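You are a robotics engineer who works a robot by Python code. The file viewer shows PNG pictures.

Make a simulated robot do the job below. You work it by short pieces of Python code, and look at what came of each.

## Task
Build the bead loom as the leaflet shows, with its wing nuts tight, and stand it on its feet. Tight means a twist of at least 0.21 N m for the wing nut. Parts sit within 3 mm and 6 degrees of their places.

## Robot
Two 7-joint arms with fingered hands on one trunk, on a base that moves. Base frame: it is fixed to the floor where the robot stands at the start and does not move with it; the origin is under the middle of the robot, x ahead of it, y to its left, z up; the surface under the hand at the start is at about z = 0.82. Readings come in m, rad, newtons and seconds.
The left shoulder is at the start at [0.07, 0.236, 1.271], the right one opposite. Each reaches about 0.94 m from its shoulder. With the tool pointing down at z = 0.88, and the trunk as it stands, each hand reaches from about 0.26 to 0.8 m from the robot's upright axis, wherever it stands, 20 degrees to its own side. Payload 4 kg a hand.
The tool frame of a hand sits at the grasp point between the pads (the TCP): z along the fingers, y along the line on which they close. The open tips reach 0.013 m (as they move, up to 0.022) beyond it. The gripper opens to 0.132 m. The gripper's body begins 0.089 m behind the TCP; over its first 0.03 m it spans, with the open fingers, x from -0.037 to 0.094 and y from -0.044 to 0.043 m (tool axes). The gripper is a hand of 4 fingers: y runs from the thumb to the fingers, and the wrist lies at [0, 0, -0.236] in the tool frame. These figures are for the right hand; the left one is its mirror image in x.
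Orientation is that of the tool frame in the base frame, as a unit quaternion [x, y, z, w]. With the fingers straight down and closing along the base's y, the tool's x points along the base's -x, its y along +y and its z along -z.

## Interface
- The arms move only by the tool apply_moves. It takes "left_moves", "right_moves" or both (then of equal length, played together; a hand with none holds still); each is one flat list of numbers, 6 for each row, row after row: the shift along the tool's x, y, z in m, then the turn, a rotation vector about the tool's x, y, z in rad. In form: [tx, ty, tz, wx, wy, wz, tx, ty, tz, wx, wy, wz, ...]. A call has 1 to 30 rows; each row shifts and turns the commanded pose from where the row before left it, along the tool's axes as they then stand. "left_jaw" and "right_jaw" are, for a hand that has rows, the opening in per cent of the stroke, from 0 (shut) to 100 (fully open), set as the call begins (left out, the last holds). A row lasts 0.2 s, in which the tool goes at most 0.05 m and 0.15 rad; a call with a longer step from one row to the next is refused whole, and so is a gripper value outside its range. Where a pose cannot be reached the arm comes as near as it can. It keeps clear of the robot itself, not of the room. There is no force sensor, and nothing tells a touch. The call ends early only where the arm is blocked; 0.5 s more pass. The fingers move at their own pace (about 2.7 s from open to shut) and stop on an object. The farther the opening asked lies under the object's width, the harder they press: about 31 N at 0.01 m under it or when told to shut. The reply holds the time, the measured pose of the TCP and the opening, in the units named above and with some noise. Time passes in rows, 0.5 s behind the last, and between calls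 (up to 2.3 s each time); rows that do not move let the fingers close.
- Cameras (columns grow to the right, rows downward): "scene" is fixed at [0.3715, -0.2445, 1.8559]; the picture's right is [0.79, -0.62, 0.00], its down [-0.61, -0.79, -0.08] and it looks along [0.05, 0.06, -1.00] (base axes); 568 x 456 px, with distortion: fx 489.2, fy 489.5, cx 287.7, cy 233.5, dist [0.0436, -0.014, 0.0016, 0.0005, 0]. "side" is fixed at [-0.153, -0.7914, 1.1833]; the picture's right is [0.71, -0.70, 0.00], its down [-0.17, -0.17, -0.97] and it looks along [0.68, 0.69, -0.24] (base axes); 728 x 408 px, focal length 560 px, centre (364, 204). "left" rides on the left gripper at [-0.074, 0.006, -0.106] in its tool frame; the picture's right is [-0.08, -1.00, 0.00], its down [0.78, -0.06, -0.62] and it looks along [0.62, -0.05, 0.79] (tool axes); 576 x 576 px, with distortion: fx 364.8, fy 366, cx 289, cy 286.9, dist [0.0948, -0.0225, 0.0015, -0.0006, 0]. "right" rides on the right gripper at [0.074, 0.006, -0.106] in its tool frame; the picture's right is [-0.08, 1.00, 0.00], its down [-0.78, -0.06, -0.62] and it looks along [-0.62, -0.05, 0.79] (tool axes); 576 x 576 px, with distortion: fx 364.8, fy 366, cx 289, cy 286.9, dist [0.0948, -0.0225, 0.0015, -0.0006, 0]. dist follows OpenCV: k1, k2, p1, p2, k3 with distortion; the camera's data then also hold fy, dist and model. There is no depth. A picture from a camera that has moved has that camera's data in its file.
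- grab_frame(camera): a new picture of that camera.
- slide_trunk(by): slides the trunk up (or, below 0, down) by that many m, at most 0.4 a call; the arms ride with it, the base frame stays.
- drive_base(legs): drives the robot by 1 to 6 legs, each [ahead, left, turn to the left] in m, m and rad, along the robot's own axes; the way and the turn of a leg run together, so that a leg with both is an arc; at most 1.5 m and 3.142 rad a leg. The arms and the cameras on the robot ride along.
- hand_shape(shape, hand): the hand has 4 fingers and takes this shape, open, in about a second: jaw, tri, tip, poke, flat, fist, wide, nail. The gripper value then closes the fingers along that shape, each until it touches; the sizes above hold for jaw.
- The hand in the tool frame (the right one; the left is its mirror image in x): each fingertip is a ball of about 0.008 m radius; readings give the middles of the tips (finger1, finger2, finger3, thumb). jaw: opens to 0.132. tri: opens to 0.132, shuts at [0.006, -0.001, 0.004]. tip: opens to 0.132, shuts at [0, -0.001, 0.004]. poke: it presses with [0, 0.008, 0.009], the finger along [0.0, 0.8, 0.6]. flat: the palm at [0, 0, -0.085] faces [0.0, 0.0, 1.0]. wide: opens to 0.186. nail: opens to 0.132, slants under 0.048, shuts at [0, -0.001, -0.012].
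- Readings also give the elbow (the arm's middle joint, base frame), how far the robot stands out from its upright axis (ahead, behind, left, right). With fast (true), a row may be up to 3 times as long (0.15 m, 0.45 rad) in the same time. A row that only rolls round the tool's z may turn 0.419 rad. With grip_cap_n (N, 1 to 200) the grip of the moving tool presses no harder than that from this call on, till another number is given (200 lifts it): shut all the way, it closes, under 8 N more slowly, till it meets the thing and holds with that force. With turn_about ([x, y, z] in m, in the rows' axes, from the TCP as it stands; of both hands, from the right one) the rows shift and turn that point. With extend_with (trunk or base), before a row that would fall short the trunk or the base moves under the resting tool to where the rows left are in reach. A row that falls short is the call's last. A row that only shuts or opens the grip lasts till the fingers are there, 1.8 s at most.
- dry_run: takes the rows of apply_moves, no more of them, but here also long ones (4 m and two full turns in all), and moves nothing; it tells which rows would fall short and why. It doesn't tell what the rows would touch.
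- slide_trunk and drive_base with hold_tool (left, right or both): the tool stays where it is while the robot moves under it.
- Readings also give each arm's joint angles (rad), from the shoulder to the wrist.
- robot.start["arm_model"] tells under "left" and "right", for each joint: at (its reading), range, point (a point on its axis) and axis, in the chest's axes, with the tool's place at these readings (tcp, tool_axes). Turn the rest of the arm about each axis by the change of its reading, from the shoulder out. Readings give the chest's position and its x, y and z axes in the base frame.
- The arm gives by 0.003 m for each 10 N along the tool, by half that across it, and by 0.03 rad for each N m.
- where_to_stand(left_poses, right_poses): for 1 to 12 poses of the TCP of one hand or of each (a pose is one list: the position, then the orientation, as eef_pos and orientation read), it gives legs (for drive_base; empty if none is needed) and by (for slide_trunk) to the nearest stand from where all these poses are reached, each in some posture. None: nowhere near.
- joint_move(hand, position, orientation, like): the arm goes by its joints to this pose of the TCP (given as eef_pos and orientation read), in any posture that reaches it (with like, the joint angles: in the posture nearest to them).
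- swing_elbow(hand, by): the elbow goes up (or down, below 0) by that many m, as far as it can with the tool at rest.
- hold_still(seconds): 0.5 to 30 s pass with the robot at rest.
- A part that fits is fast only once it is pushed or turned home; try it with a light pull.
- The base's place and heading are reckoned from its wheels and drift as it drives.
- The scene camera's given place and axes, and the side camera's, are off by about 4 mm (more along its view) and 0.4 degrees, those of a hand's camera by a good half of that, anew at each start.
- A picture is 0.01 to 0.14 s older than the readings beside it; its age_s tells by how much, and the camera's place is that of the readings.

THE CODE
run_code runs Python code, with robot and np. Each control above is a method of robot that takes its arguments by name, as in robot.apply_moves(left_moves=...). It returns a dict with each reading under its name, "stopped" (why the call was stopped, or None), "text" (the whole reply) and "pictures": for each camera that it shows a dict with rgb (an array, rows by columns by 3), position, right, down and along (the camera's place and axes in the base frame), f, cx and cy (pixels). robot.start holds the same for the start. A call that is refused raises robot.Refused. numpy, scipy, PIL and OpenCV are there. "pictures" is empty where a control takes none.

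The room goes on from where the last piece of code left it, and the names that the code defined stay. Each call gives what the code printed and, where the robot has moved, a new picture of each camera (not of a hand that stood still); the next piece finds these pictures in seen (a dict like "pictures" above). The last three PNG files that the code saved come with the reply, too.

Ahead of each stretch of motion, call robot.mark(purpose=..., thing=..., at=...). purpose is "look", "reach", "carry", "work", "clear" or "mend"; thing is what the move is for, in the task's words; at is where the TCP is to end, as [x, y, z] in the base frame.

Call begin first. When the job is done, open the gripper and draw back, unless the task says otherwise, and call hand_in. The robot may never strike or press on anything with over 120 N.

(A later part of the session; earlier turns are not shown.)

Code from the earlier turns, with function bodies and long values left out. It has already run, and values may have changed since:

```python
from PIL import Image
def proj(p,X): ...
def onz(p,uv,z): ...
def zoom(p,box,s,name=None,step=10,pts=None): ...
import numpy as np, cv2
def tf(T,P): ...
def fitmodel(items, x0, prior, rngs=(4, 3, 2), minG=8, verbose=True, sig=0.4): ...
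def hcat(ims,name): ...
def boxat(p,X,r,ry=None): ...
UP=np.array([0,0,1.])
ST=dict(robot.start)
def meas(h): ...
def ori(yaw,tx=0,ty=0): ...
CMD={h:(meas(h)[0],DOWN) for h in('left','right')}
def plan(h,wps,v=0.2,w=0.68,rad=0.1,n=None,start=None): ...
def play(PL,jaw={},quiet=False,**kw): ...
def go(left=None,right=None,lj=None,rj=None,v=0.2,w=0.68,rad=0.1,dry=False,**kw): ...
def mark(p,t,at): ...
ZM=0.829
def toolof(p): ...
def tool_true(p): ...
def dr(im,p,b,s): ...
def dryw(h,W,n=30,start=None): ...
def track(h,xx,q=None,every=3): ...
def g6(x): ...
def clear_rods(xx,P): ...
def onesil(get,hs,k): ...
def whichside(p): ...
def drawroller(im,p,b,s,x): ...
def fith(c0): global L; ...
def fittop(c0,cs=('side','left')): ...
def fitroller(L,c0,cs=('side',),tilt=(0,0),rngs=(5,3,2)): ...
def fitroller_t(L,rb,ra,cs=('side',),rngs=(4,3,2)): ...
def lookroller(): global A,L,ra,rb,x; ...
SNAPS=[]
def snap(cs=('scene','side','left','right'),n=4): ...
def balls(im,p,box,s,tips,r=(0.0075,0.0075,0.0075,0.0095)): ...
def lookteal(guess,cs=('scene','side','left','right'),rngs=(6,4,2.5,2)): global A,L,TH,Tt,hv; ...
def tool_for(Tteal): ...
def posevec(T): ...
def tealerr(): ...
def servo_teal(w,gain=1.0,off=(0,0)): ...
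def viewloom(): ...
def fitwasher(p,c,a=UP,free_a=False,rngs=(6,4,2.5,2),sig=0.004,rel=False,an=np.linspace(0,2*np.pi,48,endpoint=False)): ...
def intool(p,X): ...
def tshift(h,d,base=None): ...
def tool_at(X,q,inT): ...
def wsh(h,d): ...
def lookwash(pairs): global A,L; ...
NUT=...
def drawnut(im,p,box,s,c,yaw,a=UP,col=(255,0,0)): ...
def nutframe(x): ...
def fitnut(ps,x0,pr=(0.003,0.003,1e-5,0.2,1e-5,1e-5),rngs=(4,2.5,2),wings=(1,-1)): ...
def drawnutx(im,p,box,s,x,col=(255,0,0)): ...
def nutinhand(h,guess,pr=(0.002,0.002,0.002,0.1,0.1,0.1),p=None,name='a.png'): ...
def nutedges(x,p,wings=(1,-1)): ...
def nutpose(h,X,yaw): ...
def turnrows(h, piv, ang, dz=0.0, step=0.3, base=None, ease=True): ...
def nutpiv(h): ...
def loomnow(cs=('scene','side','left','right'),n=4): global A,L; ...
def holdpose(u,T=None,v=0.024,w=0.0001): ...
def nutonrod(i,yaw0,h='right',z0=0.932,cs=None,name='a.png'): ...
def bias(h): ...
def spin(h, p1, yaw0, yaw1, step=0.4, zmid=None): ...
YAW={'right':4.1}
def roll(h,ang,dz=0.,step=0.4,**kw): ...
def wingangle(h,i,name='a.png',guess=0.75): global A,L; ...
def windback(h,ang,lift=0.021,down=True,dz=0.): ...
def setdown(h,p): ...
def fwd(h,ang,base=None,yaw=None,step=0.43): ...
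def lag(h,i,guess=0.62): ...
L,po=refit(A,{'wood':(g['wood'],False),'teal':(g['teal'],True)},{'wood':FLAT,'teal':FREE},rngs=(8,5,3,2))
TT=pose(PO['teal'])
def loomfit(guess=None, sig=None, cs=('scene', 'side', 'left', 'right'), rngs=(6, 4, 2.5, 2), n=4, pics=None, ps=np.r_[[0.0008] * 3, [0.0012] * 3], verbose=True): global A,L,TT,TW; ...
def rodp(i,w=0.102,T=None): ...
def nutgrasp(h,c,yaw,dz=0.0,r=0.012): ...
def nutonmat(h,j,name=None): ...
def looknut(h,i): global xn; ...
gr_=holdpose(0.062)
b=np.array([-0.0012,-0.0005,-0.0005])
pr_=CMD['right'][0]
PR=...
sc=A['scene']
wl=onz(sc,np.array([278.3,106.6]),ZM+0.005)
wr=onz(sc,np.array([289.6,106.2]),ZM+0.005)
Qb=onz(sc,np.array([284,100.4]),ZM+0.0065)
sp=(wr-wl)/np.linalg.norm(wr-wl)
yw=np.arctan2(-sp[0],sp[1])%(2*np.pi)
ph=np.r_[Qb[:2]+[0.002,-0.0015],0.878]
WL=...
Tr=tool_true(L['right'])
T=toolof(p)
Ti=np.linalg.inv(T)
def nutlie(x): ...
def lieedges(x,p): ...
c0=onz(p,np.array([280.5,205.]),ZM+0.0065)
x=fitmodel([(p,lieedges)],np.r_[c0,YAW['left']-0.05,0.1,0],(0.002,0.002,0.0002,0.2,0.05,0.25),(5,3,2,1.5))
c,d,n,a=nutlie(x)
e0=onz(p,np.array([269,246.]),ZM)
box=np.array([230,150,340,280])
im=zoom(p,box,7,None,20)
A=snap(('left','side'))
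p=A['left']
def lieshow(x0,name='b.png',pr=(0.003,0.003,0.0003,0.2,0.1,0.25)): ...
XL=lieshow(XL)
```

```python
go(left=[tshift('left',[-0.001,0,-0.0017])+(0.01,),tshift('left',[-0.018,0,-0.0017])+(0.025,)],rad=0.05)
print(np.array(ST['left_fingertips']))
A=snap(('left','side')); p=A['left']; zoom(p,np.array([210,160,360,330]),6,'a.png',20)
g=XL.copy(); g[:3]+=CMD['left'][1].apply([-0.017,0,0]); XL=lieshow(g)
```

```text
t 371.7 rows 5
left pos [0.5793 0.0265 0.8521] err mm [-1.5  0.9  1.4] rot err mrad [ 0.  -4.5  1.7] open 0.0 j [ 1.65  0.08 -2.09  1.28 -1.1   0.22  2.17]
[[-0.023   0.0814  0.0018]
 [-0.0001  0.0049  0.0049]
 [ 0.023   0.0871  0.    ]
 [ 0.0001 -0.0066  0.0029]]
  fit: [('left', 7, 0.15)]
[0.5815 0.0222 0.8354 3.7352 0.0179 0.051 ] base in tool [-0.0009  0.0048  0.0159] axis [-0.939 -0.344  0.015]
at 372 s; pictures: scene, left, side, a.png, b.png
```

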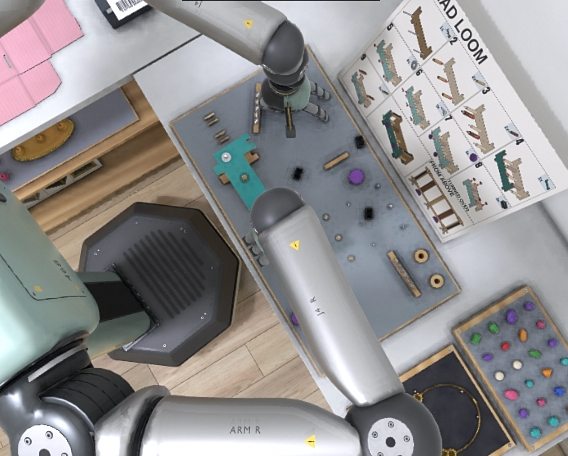

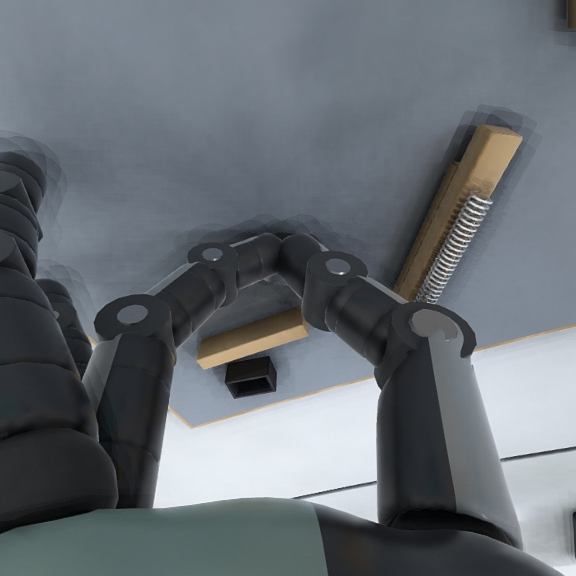

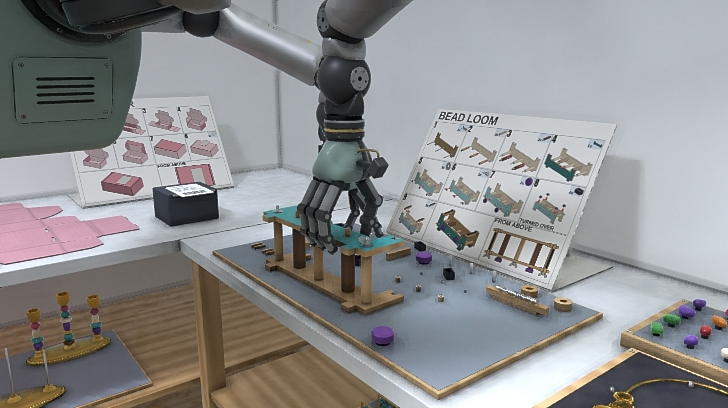

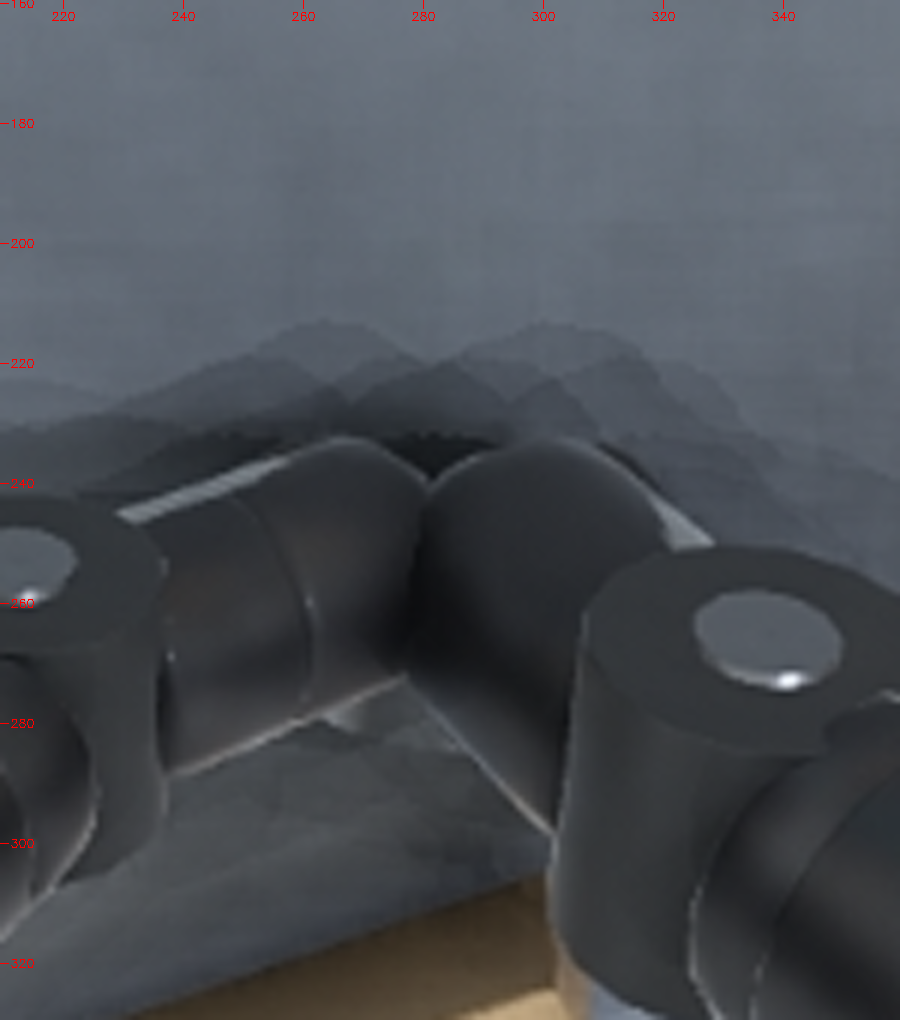

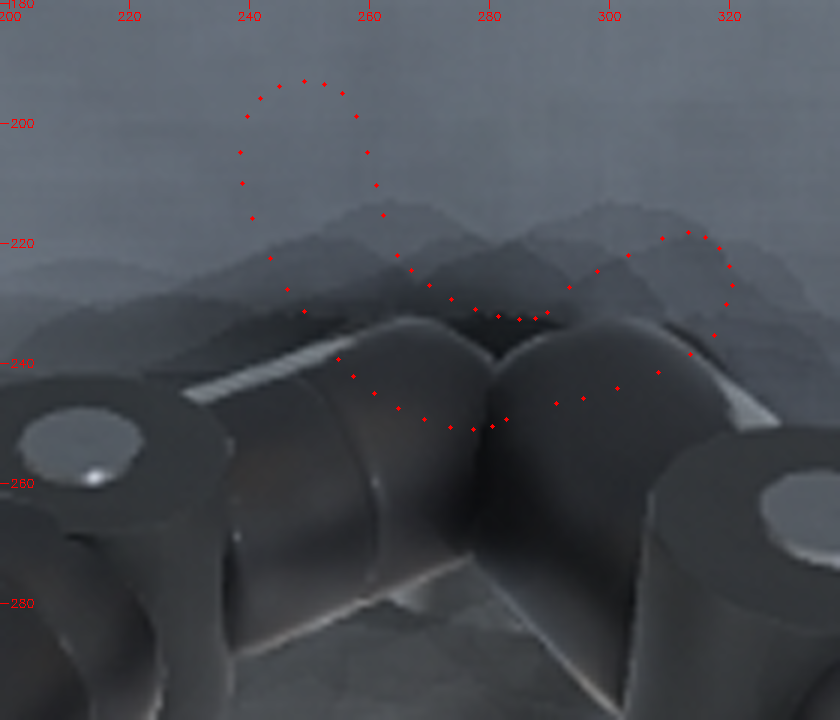

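```python
q=CMD['left'][1]; base0=np.array([0.5885,0.0418,ZM]); fin=np.array([0,0.074,0.0052]); bL=np.array([-0.0015,0.001,0.001])
ph=base0+q.apply([-0.004,0,0])+[0,0,0.038]-q.apply(fin)-bL; print(ph)
mark('mend','wing nut',ph)
x_=plan('left',[(CMD['left'][0]+[0,0,0.028],q,0.07),(ph+[0,0,0.008],q,0.045),(ph,q,0.03)],rad=0.1)
play({'left':x_},{'left':0.132}); print(np.array(ST['left_fingertips']))
A=snap(); p=A['left']; zoom(p,boxat(p,base0+[0,0,0.015],70,90),5,'a.png',20)
zoom(A['scene'],boxat(A['scene'],base0,24,24),14,'b.png',10);
```

```text
[0.5277 0.0809 0.8712]
t 374.9 rows 14
left pos [0.5261 0.0828 0.8731] err mm [-1.6  1.9  1.9] rot err mrad [-0.9 -2.7  1.7] open 0.1321 j [ 1.72  0.31 -2.06  1.64 -1.12  0.1   2.27]
[[-0.0232  0.1029 -0.0124]
 [ 0.      0.0738  0.0055]
 [ 0.0234  0.102  -0.0119]
 [ 0.0003 -0.0748  0.0036]]
at 375 s; pictures: scene, left, side, a.png, b.png
```

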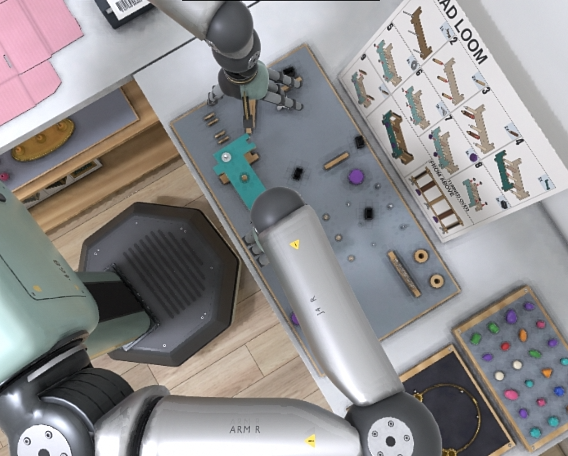

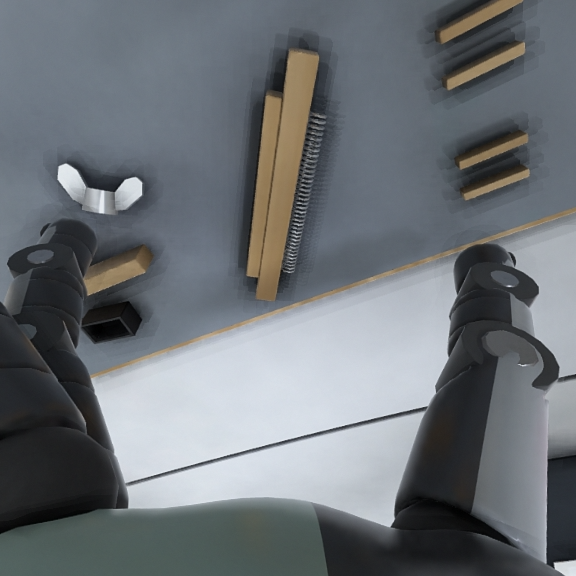

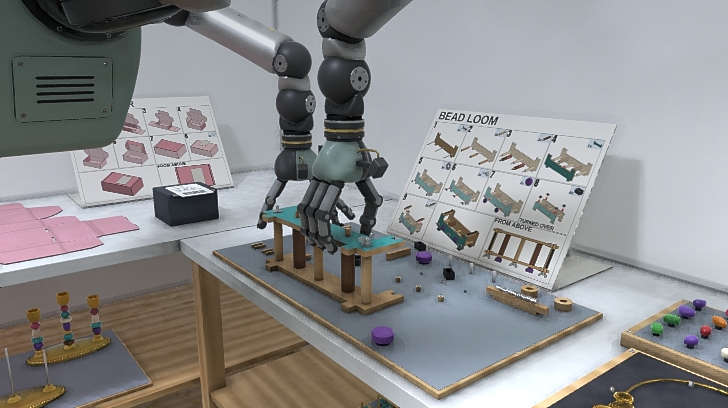

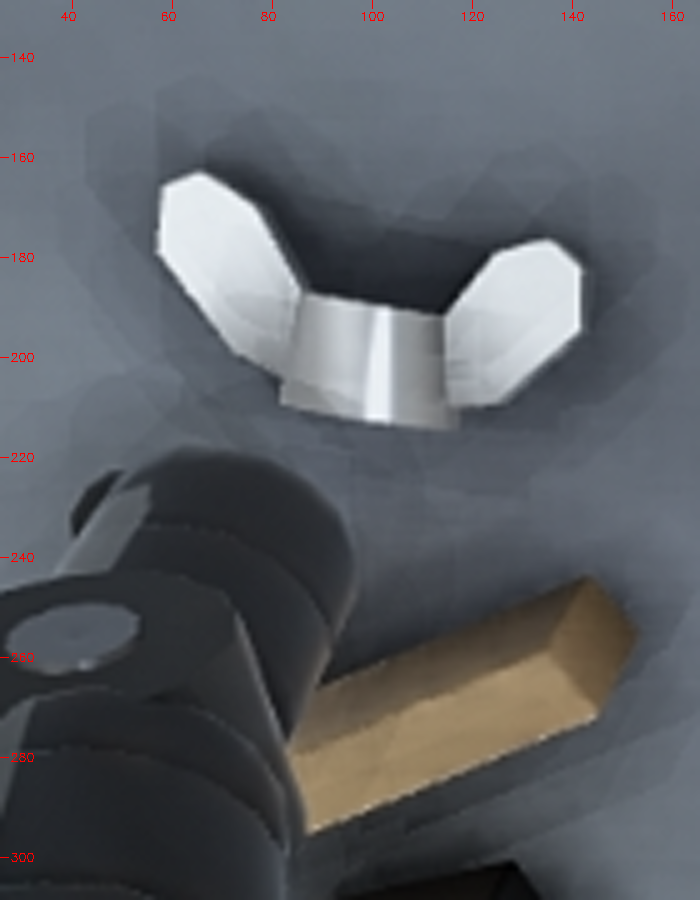

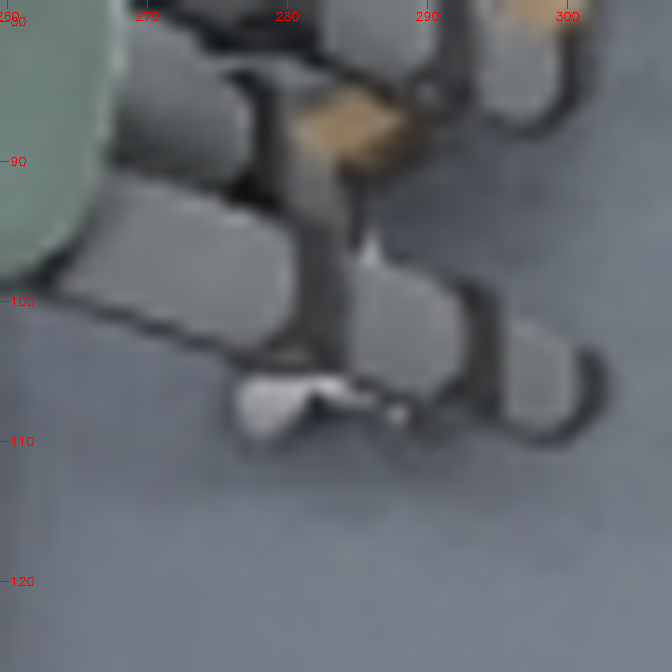

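```python
print([round(s[0],1) for s in SNAPS[-10:]])
S1=[s for s in SNAPS if abs(s[0]-371.7)<0.2][-1][1]; S2=[s for s in SNAPS if abs(s[0]-336.4)<0.2][-1][1]
hcat([zoom(A['left'],np.array([225,30,345,315]),3.3,None,20),zoom(S1['left'],np.array([380,100,540,320]),3.3,None,20),zoom(S2['left'],np.array([390,70,576,320]),3.3,None,20)],'a.png')
S3=[s for s in SNAPS if abs(s[0]-368.7)<0.2][-1][1]
hcat([zoom(q['right'],np.array([160,390,250,480]),7,None,20) for q in(S3,A)],'b.png')
hcat([zoom(q['scene'],np.array([225,70,295,145]),8,None,20) for q in(S3,A)],'c.png')
```

```text
[347.2, 350.8, 353.4, 353.4, 359.1, 363.6, 368.7, 370.2, 371.7, 374.9]
at 375 s; pictures: a.png, b.png, c.png
```

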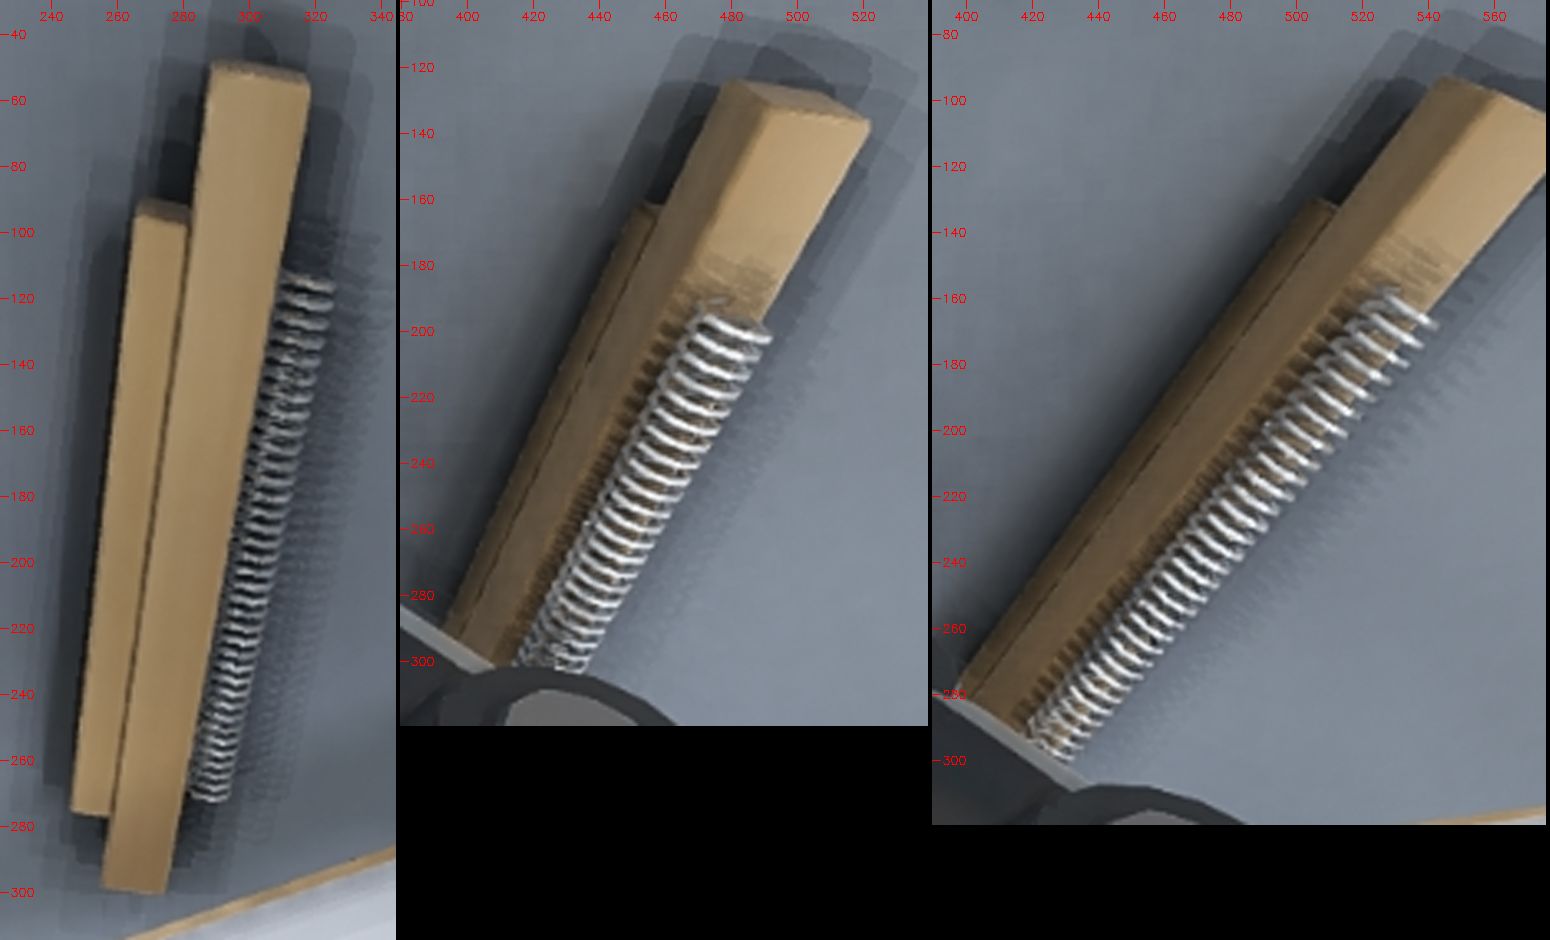

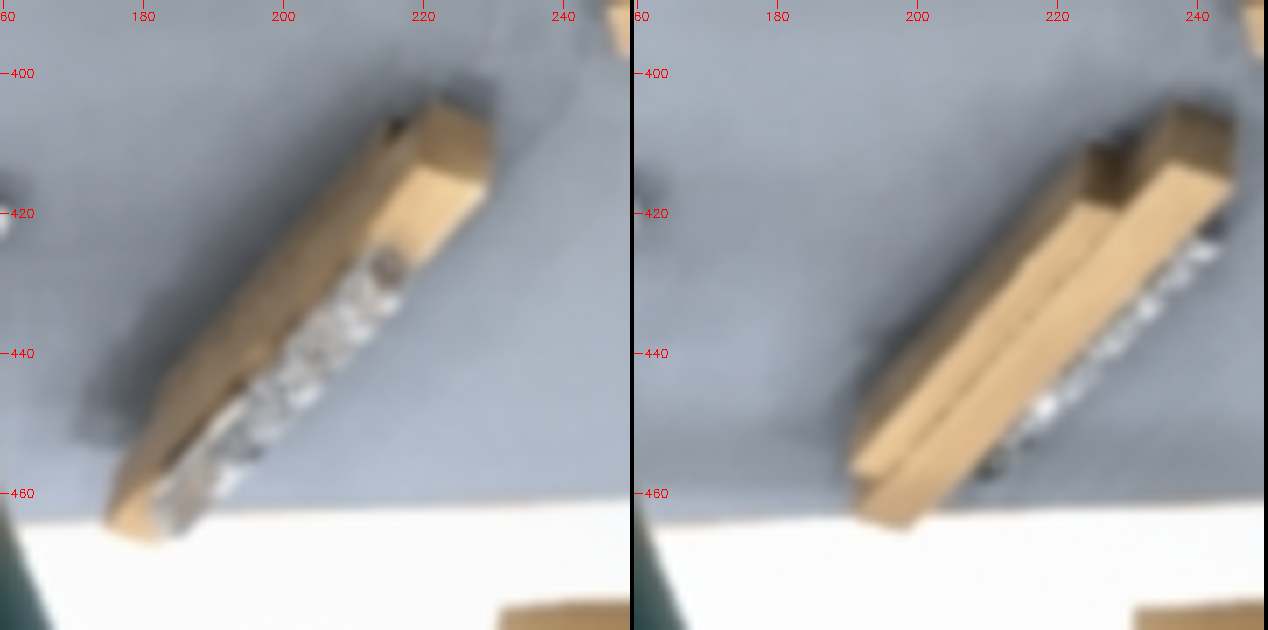

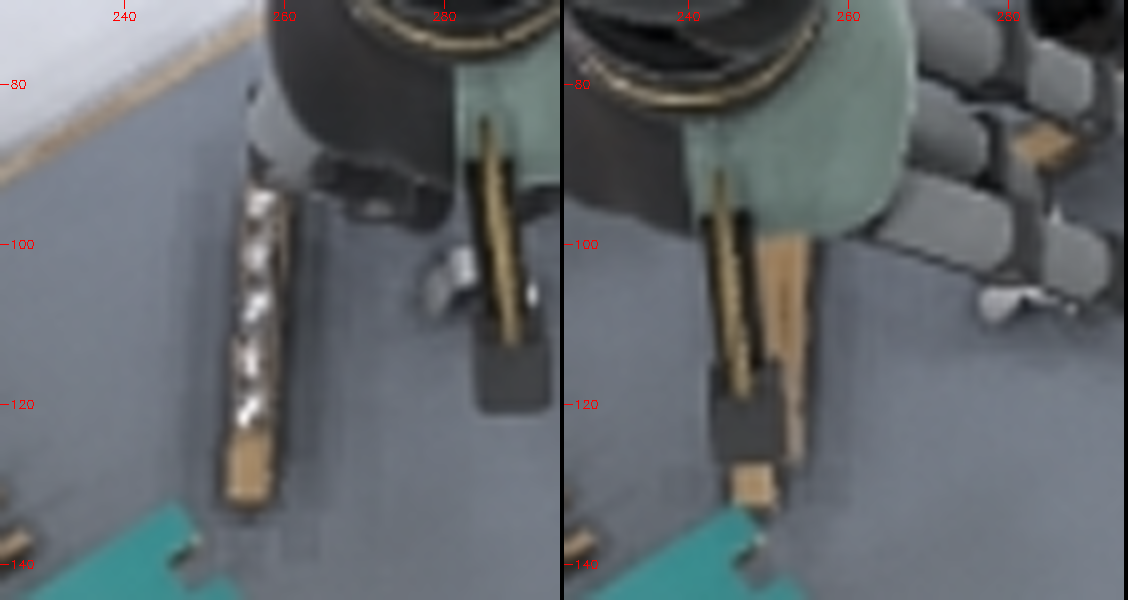

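```python
NUT['prof']=NUT['prof']+[0,0.0005]; NUT['h']=0.0087
p=A['left']; T=toolof(p); Ti=np.linalg.inv(T)
c0=onz(p,np.array([99.5,212.5]),ZM+0.0065)
x=fitmodel([(p,lieedges)],np.r_[c0,4.03,0.1,0.1],(0.002,0.002,0.0002,0.2,0.05,0.25),(5,3,2,1.5)); XL=x
c,d,n,a=nutlie(x); print(x,'base in tool',tf(Ti,c).round(4),'axis',(Ti[:3,:3]@a).round(3))
for nm,uv,z in(('rail corner',(143,243.5),ZM),('rail edge',(90,266),ZM)): print(nm,tf(Ti,onz(p,np.array(uv,float),z)).round(4))
box=np.array([30,150,170,290]); im=zoom(p,box,6,None,20); balls(im,p,box,6,tf(T,np.array(ST['left_fingertips'])))
for q_ in proj(p,lieedges(x,p)[0]): cv2.circle(im,tuple(int(v) for v in (q_-box[:2]+0.5)*6),2,(255,0,0),-1)
Image.fromarray(im).save('a.png')
```

```text
fit: [('left', 50, 0.51)]
[0.5891 0.0409 0.8355 3.9748 0.2642 0.0074] base in tool [0.0034 0.0764 0.0387] axis [-0.959 -0.108  0.26 ]
rail corner [0.0234 0.0651 0.0452]
rail edge [0.0388 0.0927 0.0453]
at 375 s; pictures: a.png
```

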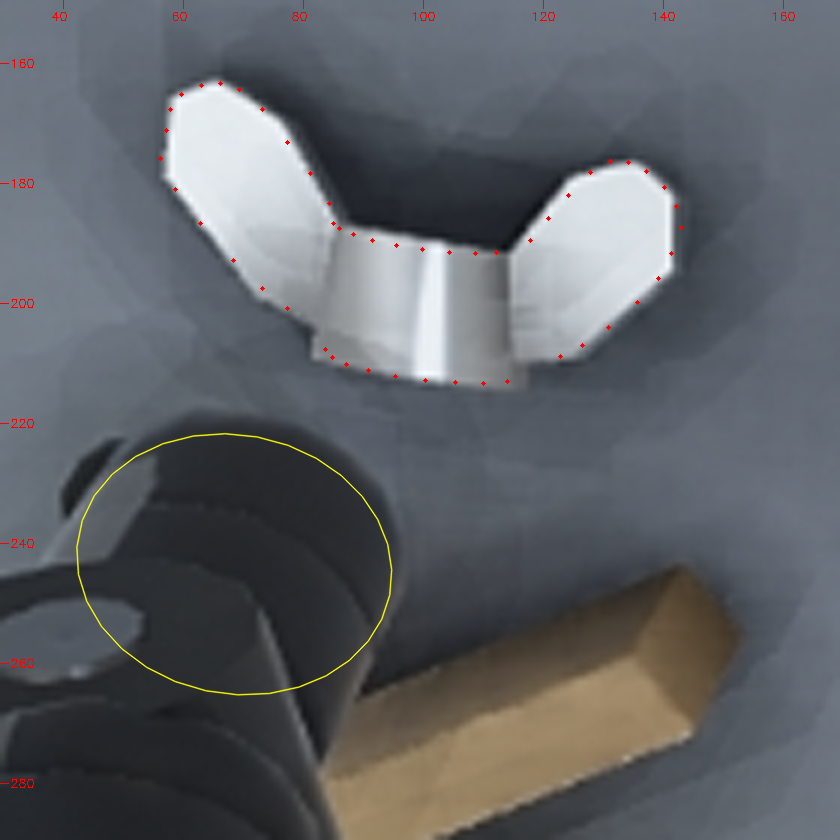

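```python
import inspect
from PIL import Image
P=snap()
print(type(P), P.keys() if hasattr(P,'keys') else None)
for k in P: print(k, P[k]['rgb'].shape, P[k]['rgb'].dtype)
Image.fromarray(np.clip(P['left']['rgb'],0,255).astype(np.uint8)).resize((1152,1152),Image.LANCZOS).save('a.png')
Image.fromarray(np.clip(P['scene']['rgb'],0,255).astype(np.uint8)).resize((1420,1140),Image.LANCZOS).save('b.png')
Image.fromarray(np.clip(P['side']['rgb'],0,255).astype(np.uint8)).resize((1456,816),Image.LANCZOS).save('c.png')
```

```text
<class 'dict'> dict_keys(['scene', 'side', 'left', 'right'])
scene (456, 568, 3) uint8
side (408, 728, 3) uint8
left (576, 576, 3) uint8
right (576, 576, 3) uint8
at 375 s; pictures: a.png, b.png, c.png
```

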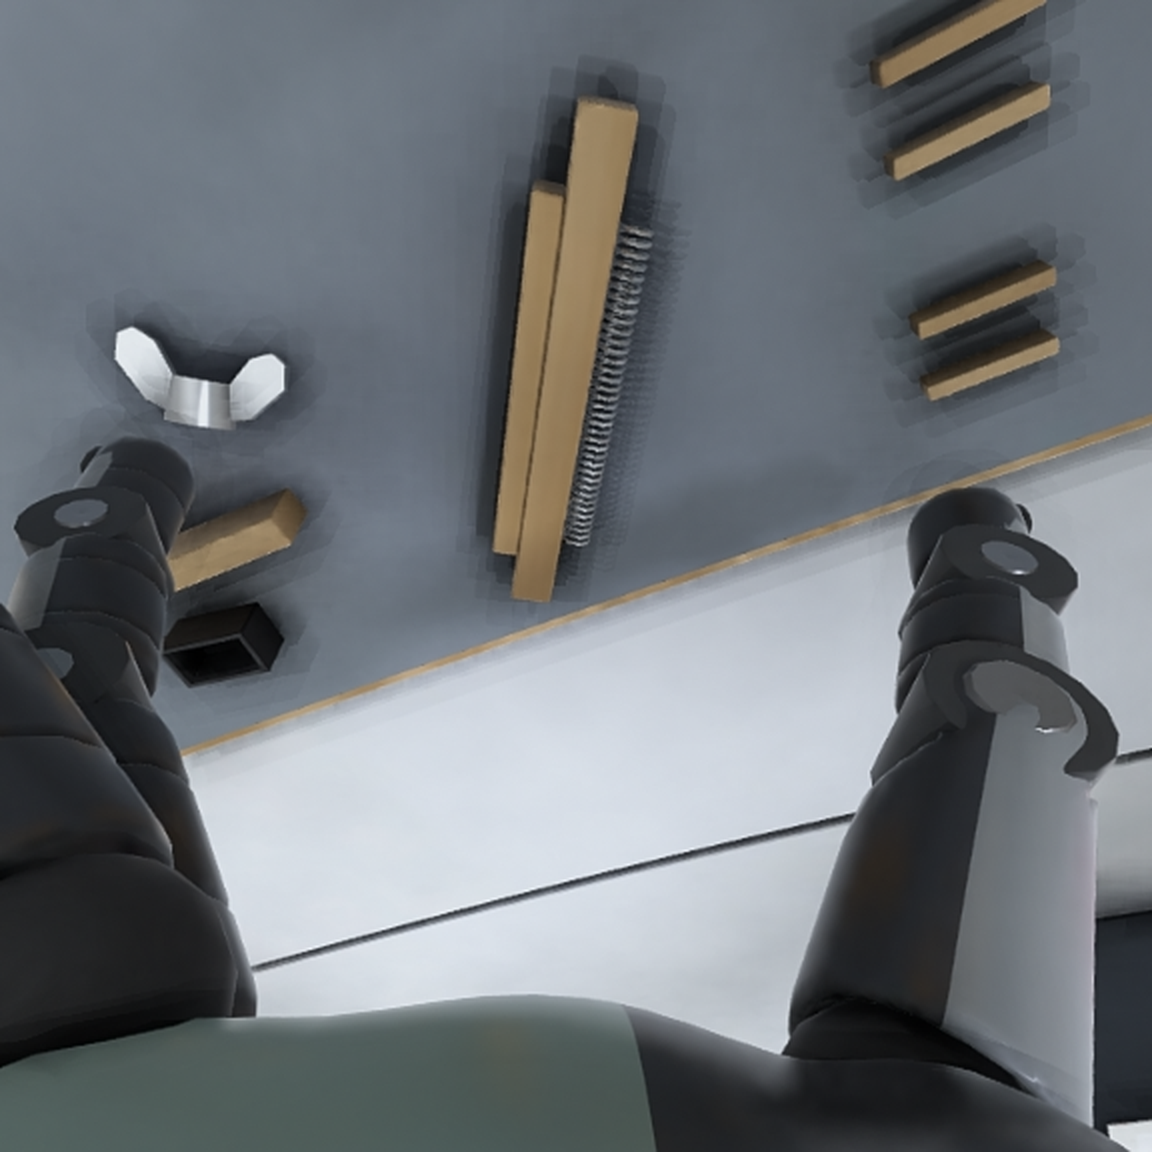

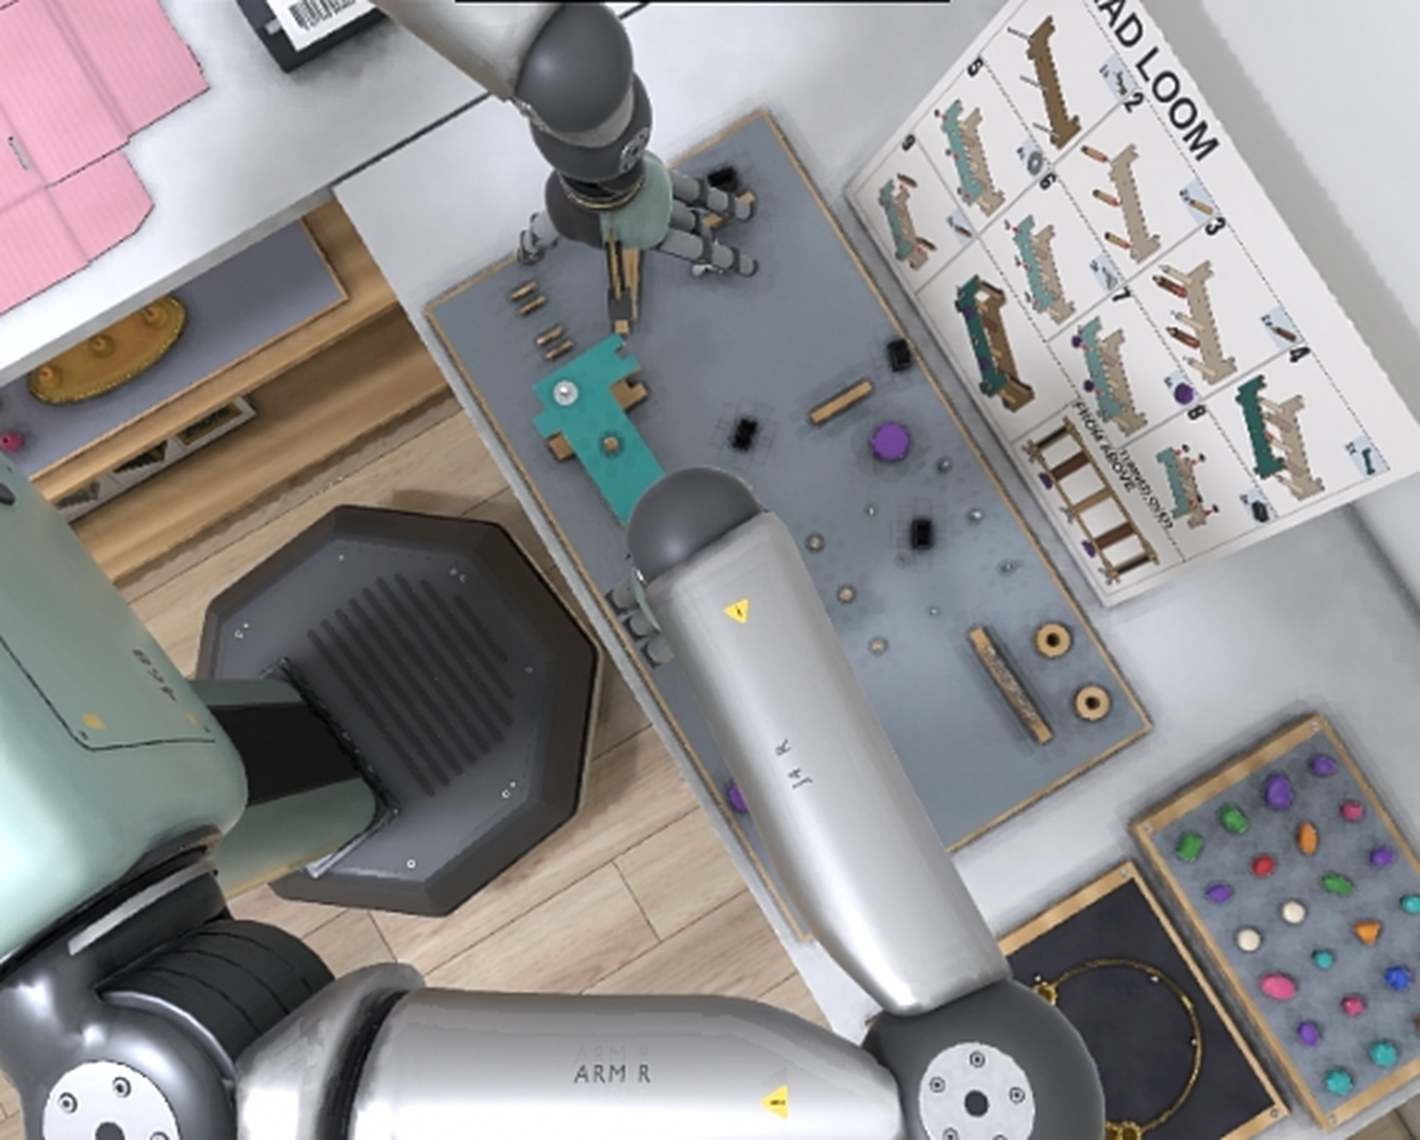

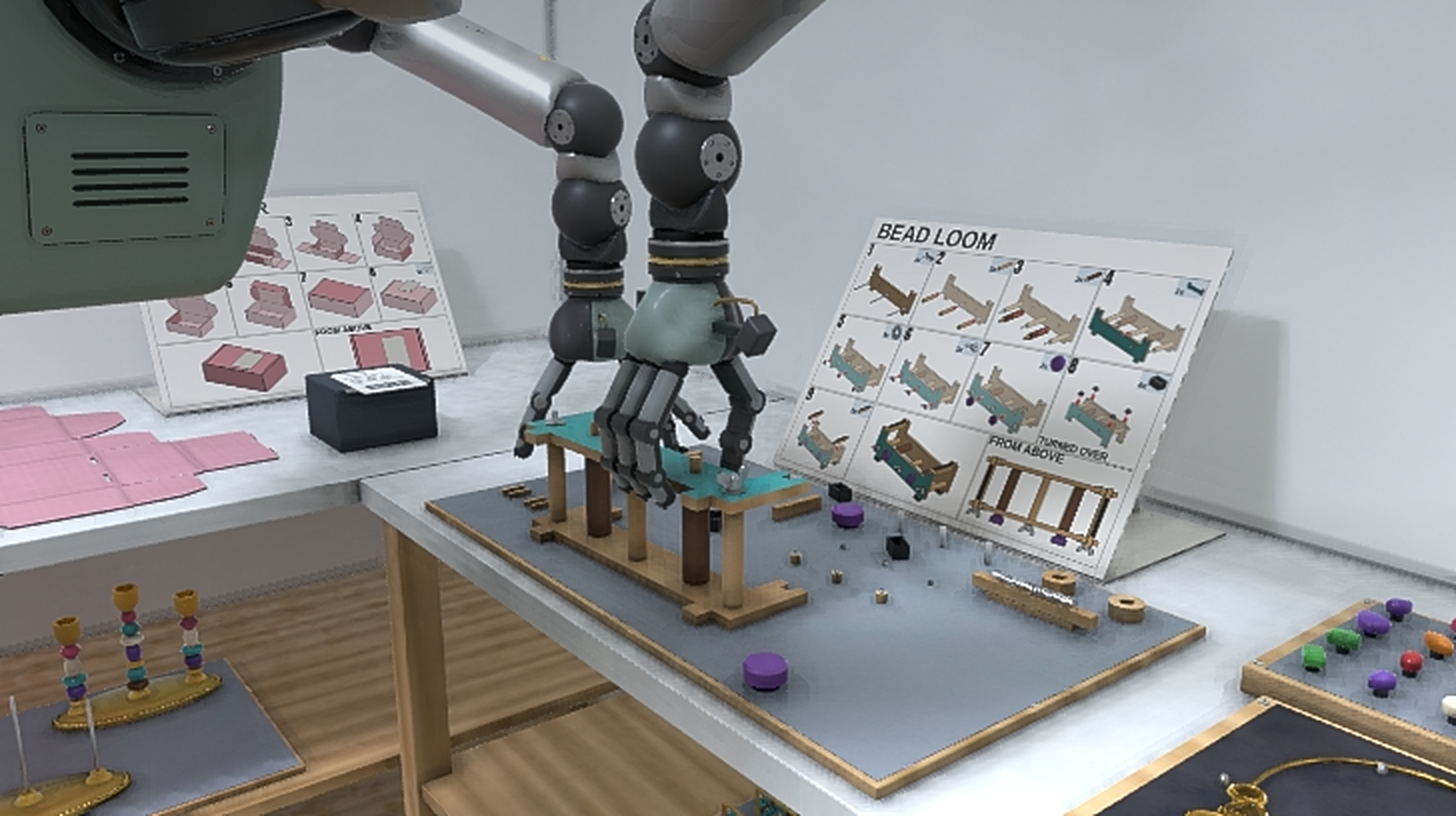

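```python
tg=tshift('left',[0,0.0022,0.0180])
mark('mend','wing nut',tg[0])
go(left=[tg],v=0.06)
print(meas('left'))
XL2=lieshow(XL,'b.png')
print(XL2)
```

```text
t 375.8 rows 3
left pos [0.5272 0.082  0.8533] err mm [-2.3  2.4  0.1] rot err mrad [-2.7 -3.6  1.7] open 0.1321 j [ 1.68  0.3  -2.07  1.61 -1.1   0.08  2.25]
(array([0.5272, 0.082 , 0.8533]), Rotation.from_matrix(array([[ 0.5841,  0.8116,  0.0036],
                            [ 0.8117, -0.5841, -0.0026],
                            [-0.    ,  0.0045, -1.    ]])))
  fit: [('left', 32, 0.29)]
[0.5893 0.0408 0.8356 3.9723 0.3012 0.0135] base in tool [0.0035 0.0766 0.0387] axis [-0.949 -0.109  0.296]
[0.5893 0.0408 0.8356 3.9723 0.3012 0.0135]
at 376 s; pictures: scene, left, side, b.png
```

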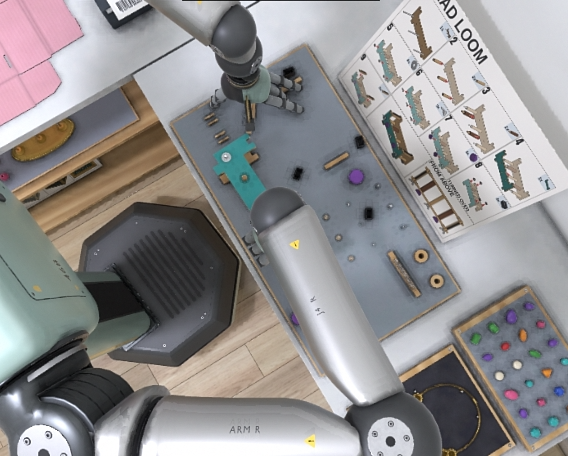

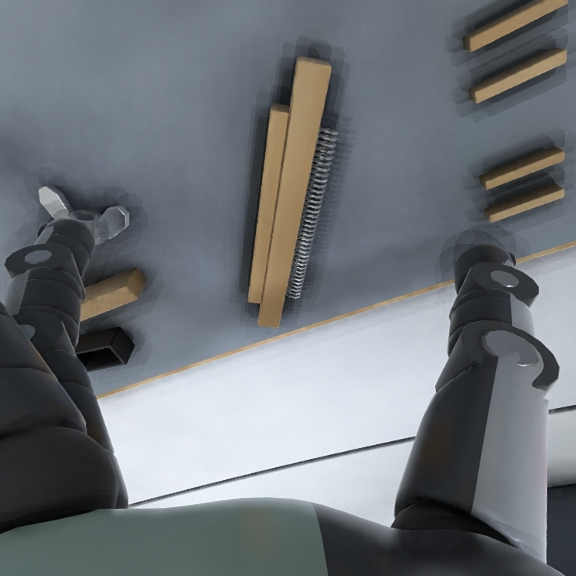

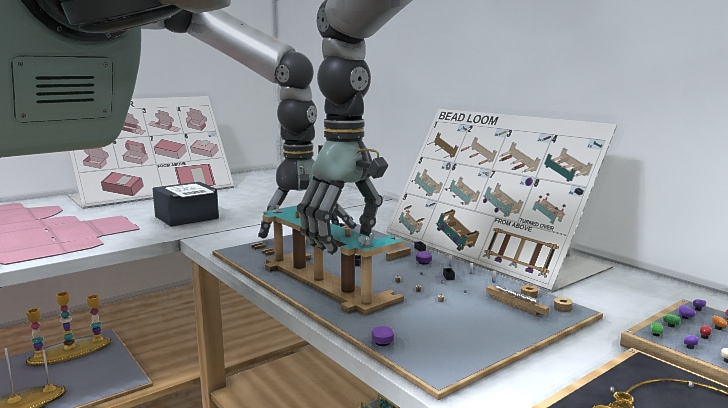

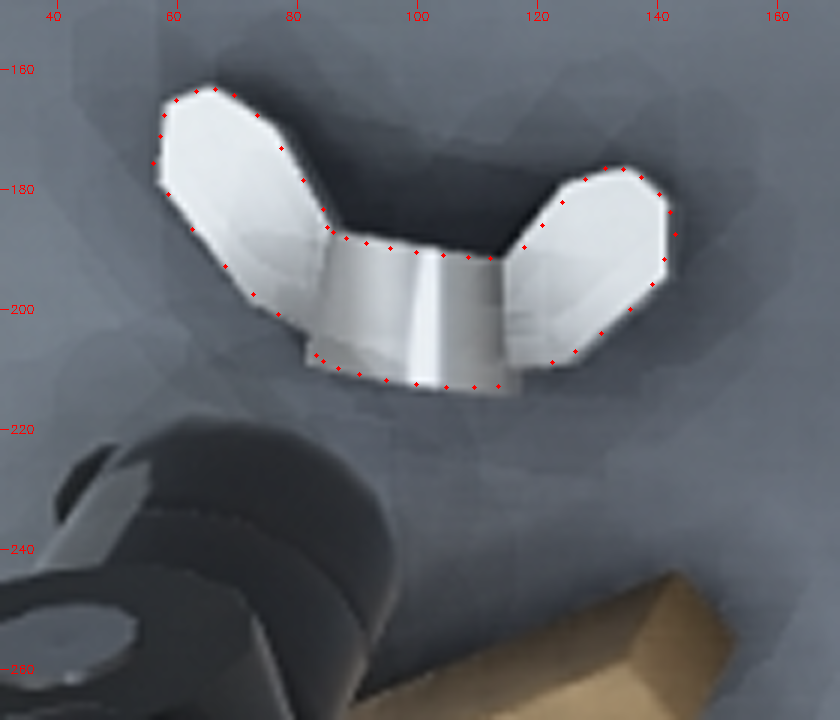

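```python
P=snap()
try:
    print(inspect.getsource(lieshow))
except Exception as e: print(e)
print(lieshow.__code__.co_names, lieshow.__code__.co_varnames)
XL2=lieshow(XL,'b.png')
print(XL2)
zoom(P['left'],(20,160,160,290),7,'a.png')
```

```text
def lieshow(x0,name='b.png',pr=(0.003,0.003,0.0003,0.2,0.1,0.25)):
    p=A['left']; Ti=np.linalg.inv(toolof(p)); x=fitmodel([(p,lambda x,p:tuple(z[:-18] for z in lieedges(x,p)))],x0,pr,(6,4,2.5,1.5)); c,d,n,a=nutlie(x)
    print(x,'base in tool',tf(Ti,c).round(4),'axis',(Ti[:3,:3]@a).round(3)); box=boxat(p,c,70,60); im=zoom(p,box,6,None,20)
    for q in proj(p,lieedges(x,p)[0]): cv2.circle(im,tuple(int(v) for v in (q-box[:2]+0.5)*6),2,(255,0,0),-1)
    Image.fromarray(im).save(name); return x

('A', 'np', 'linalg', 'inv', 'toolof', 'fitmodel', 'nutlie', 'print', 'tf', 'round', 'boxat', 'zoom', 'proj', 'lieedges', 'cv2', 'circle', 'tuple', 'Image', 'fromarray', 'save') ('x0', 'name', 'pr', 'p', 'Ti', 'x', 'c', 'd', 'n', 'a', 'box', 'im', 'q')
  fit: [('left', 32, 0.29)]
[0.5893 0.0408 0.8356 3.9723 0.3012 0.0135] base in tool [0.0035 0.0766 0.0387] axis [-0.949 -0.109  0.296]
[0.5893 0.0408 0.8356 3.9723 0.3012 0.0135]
at 376 s; pictures: b.png, a.png
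```

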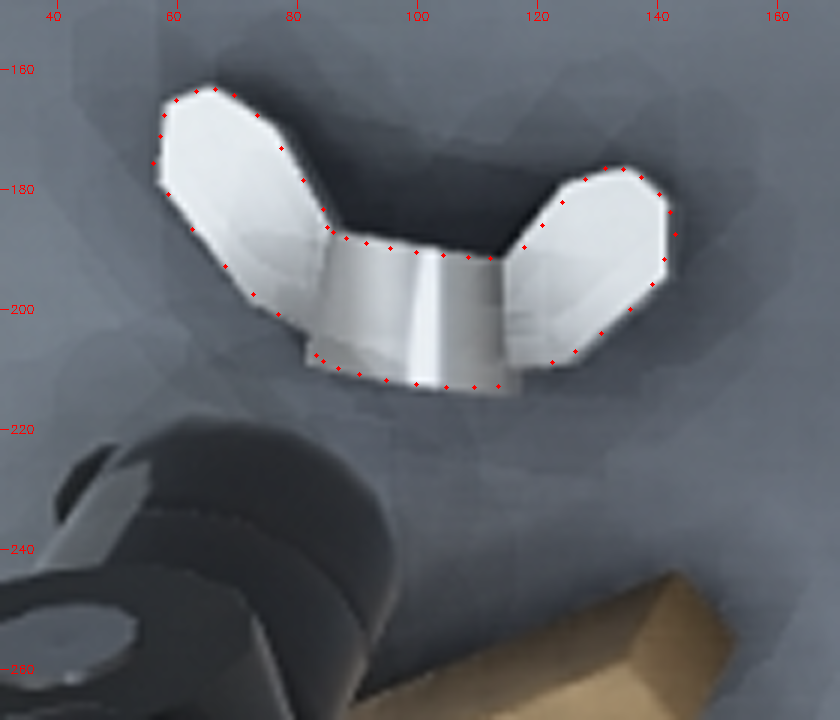

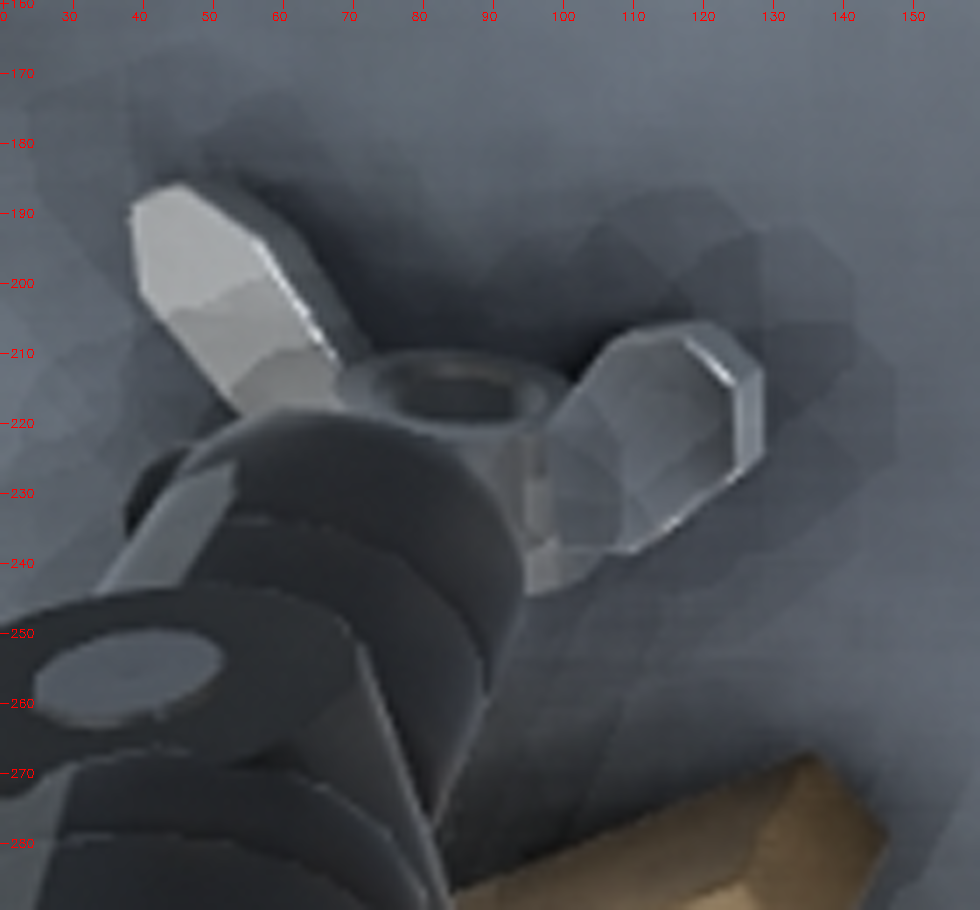

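```python
print(NUT)
A=P
p=A['left']; Ti=np.linalg.inv(toolof(p))
def nutpts(x):
    c,d,n,a=nutlie(x); pr=NUT['prof']; out=[]
    for s_ in (1,-1):
        for t in (1,-1):
            out.append(np.array([c+s_*q[0]*d+q[1]*a+NUT['t']*n*t for q in pr]))
    for r,hh in((NUT['r0'],0),(NUT['r1'],NUT['h']),(0.003,NUT['h'])):
        out.append(np.array([c+a*hh+r*(n*np.cos(an)+d*np.sin(an)) for an in np.linspace(0,2*np.pi,25)]))
    return out
def drawlie(p,x,box,s,im=None):
    if im is None: im=zoom(p,box,s,None,20)
    for Q in nutpts(x):
        q=((proj(p,Q)-box[:2]+0.5)*s).astype(np.int32); cv2.polylines(im,[q],False,(255,0,0),1,cv2.LINE_AA)
    return im
# hand-picked points (zoom 7, box 20,160)
def zp(u,v): return np.array([20+u/7-0.5,160+v/7-0.5])
obs_c=zp(460,394)
box=np.array((20,160,160,290))
ims=[]
for pit in (0.0,-0.15,-0.3):
    x=XL2.copy(); c0,d0,n0,a0=nutlie(XL2); n0=n0*np.sign(n0[2]); piv=c0-n0*0.0065
    x[4]=pit; c,d,n,a=nutlie(x); n=n*np.sign(n[2]); x[:3]=piv+n*0.0065
    print(pit,tf(Ti,x[:3]).round(4))
    ims.append(drawlie(p,x,box,4))
hcat(ims,'a.png')
```

```text
{'h': 0.0087, 'r0': 0.0065, 'r1': 0.0057, 't': 0.00145, 'prof': array([[0.006 , 0.001 ],
       [0.008 , 0.0015],
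       [0.011 , 0.0036],
       [0.0148, 0.0078],
       [0.0164, 0.0115],
       [0.0157, 0.0143],
       [0.0133, 0.016 ],
       [0.011 , 0.0157],
       [0.0081, 0.012 ],
       [0.0058, 0.0085]]), 'rh': 0.0033}
0.0 [0.0053 0.0738 0.0188]
-0.15 [0.0063 0.0739 0.0189]
-0.3 [0.0072 0.074  0.0191]
at 376 s; pictures: a.png
```

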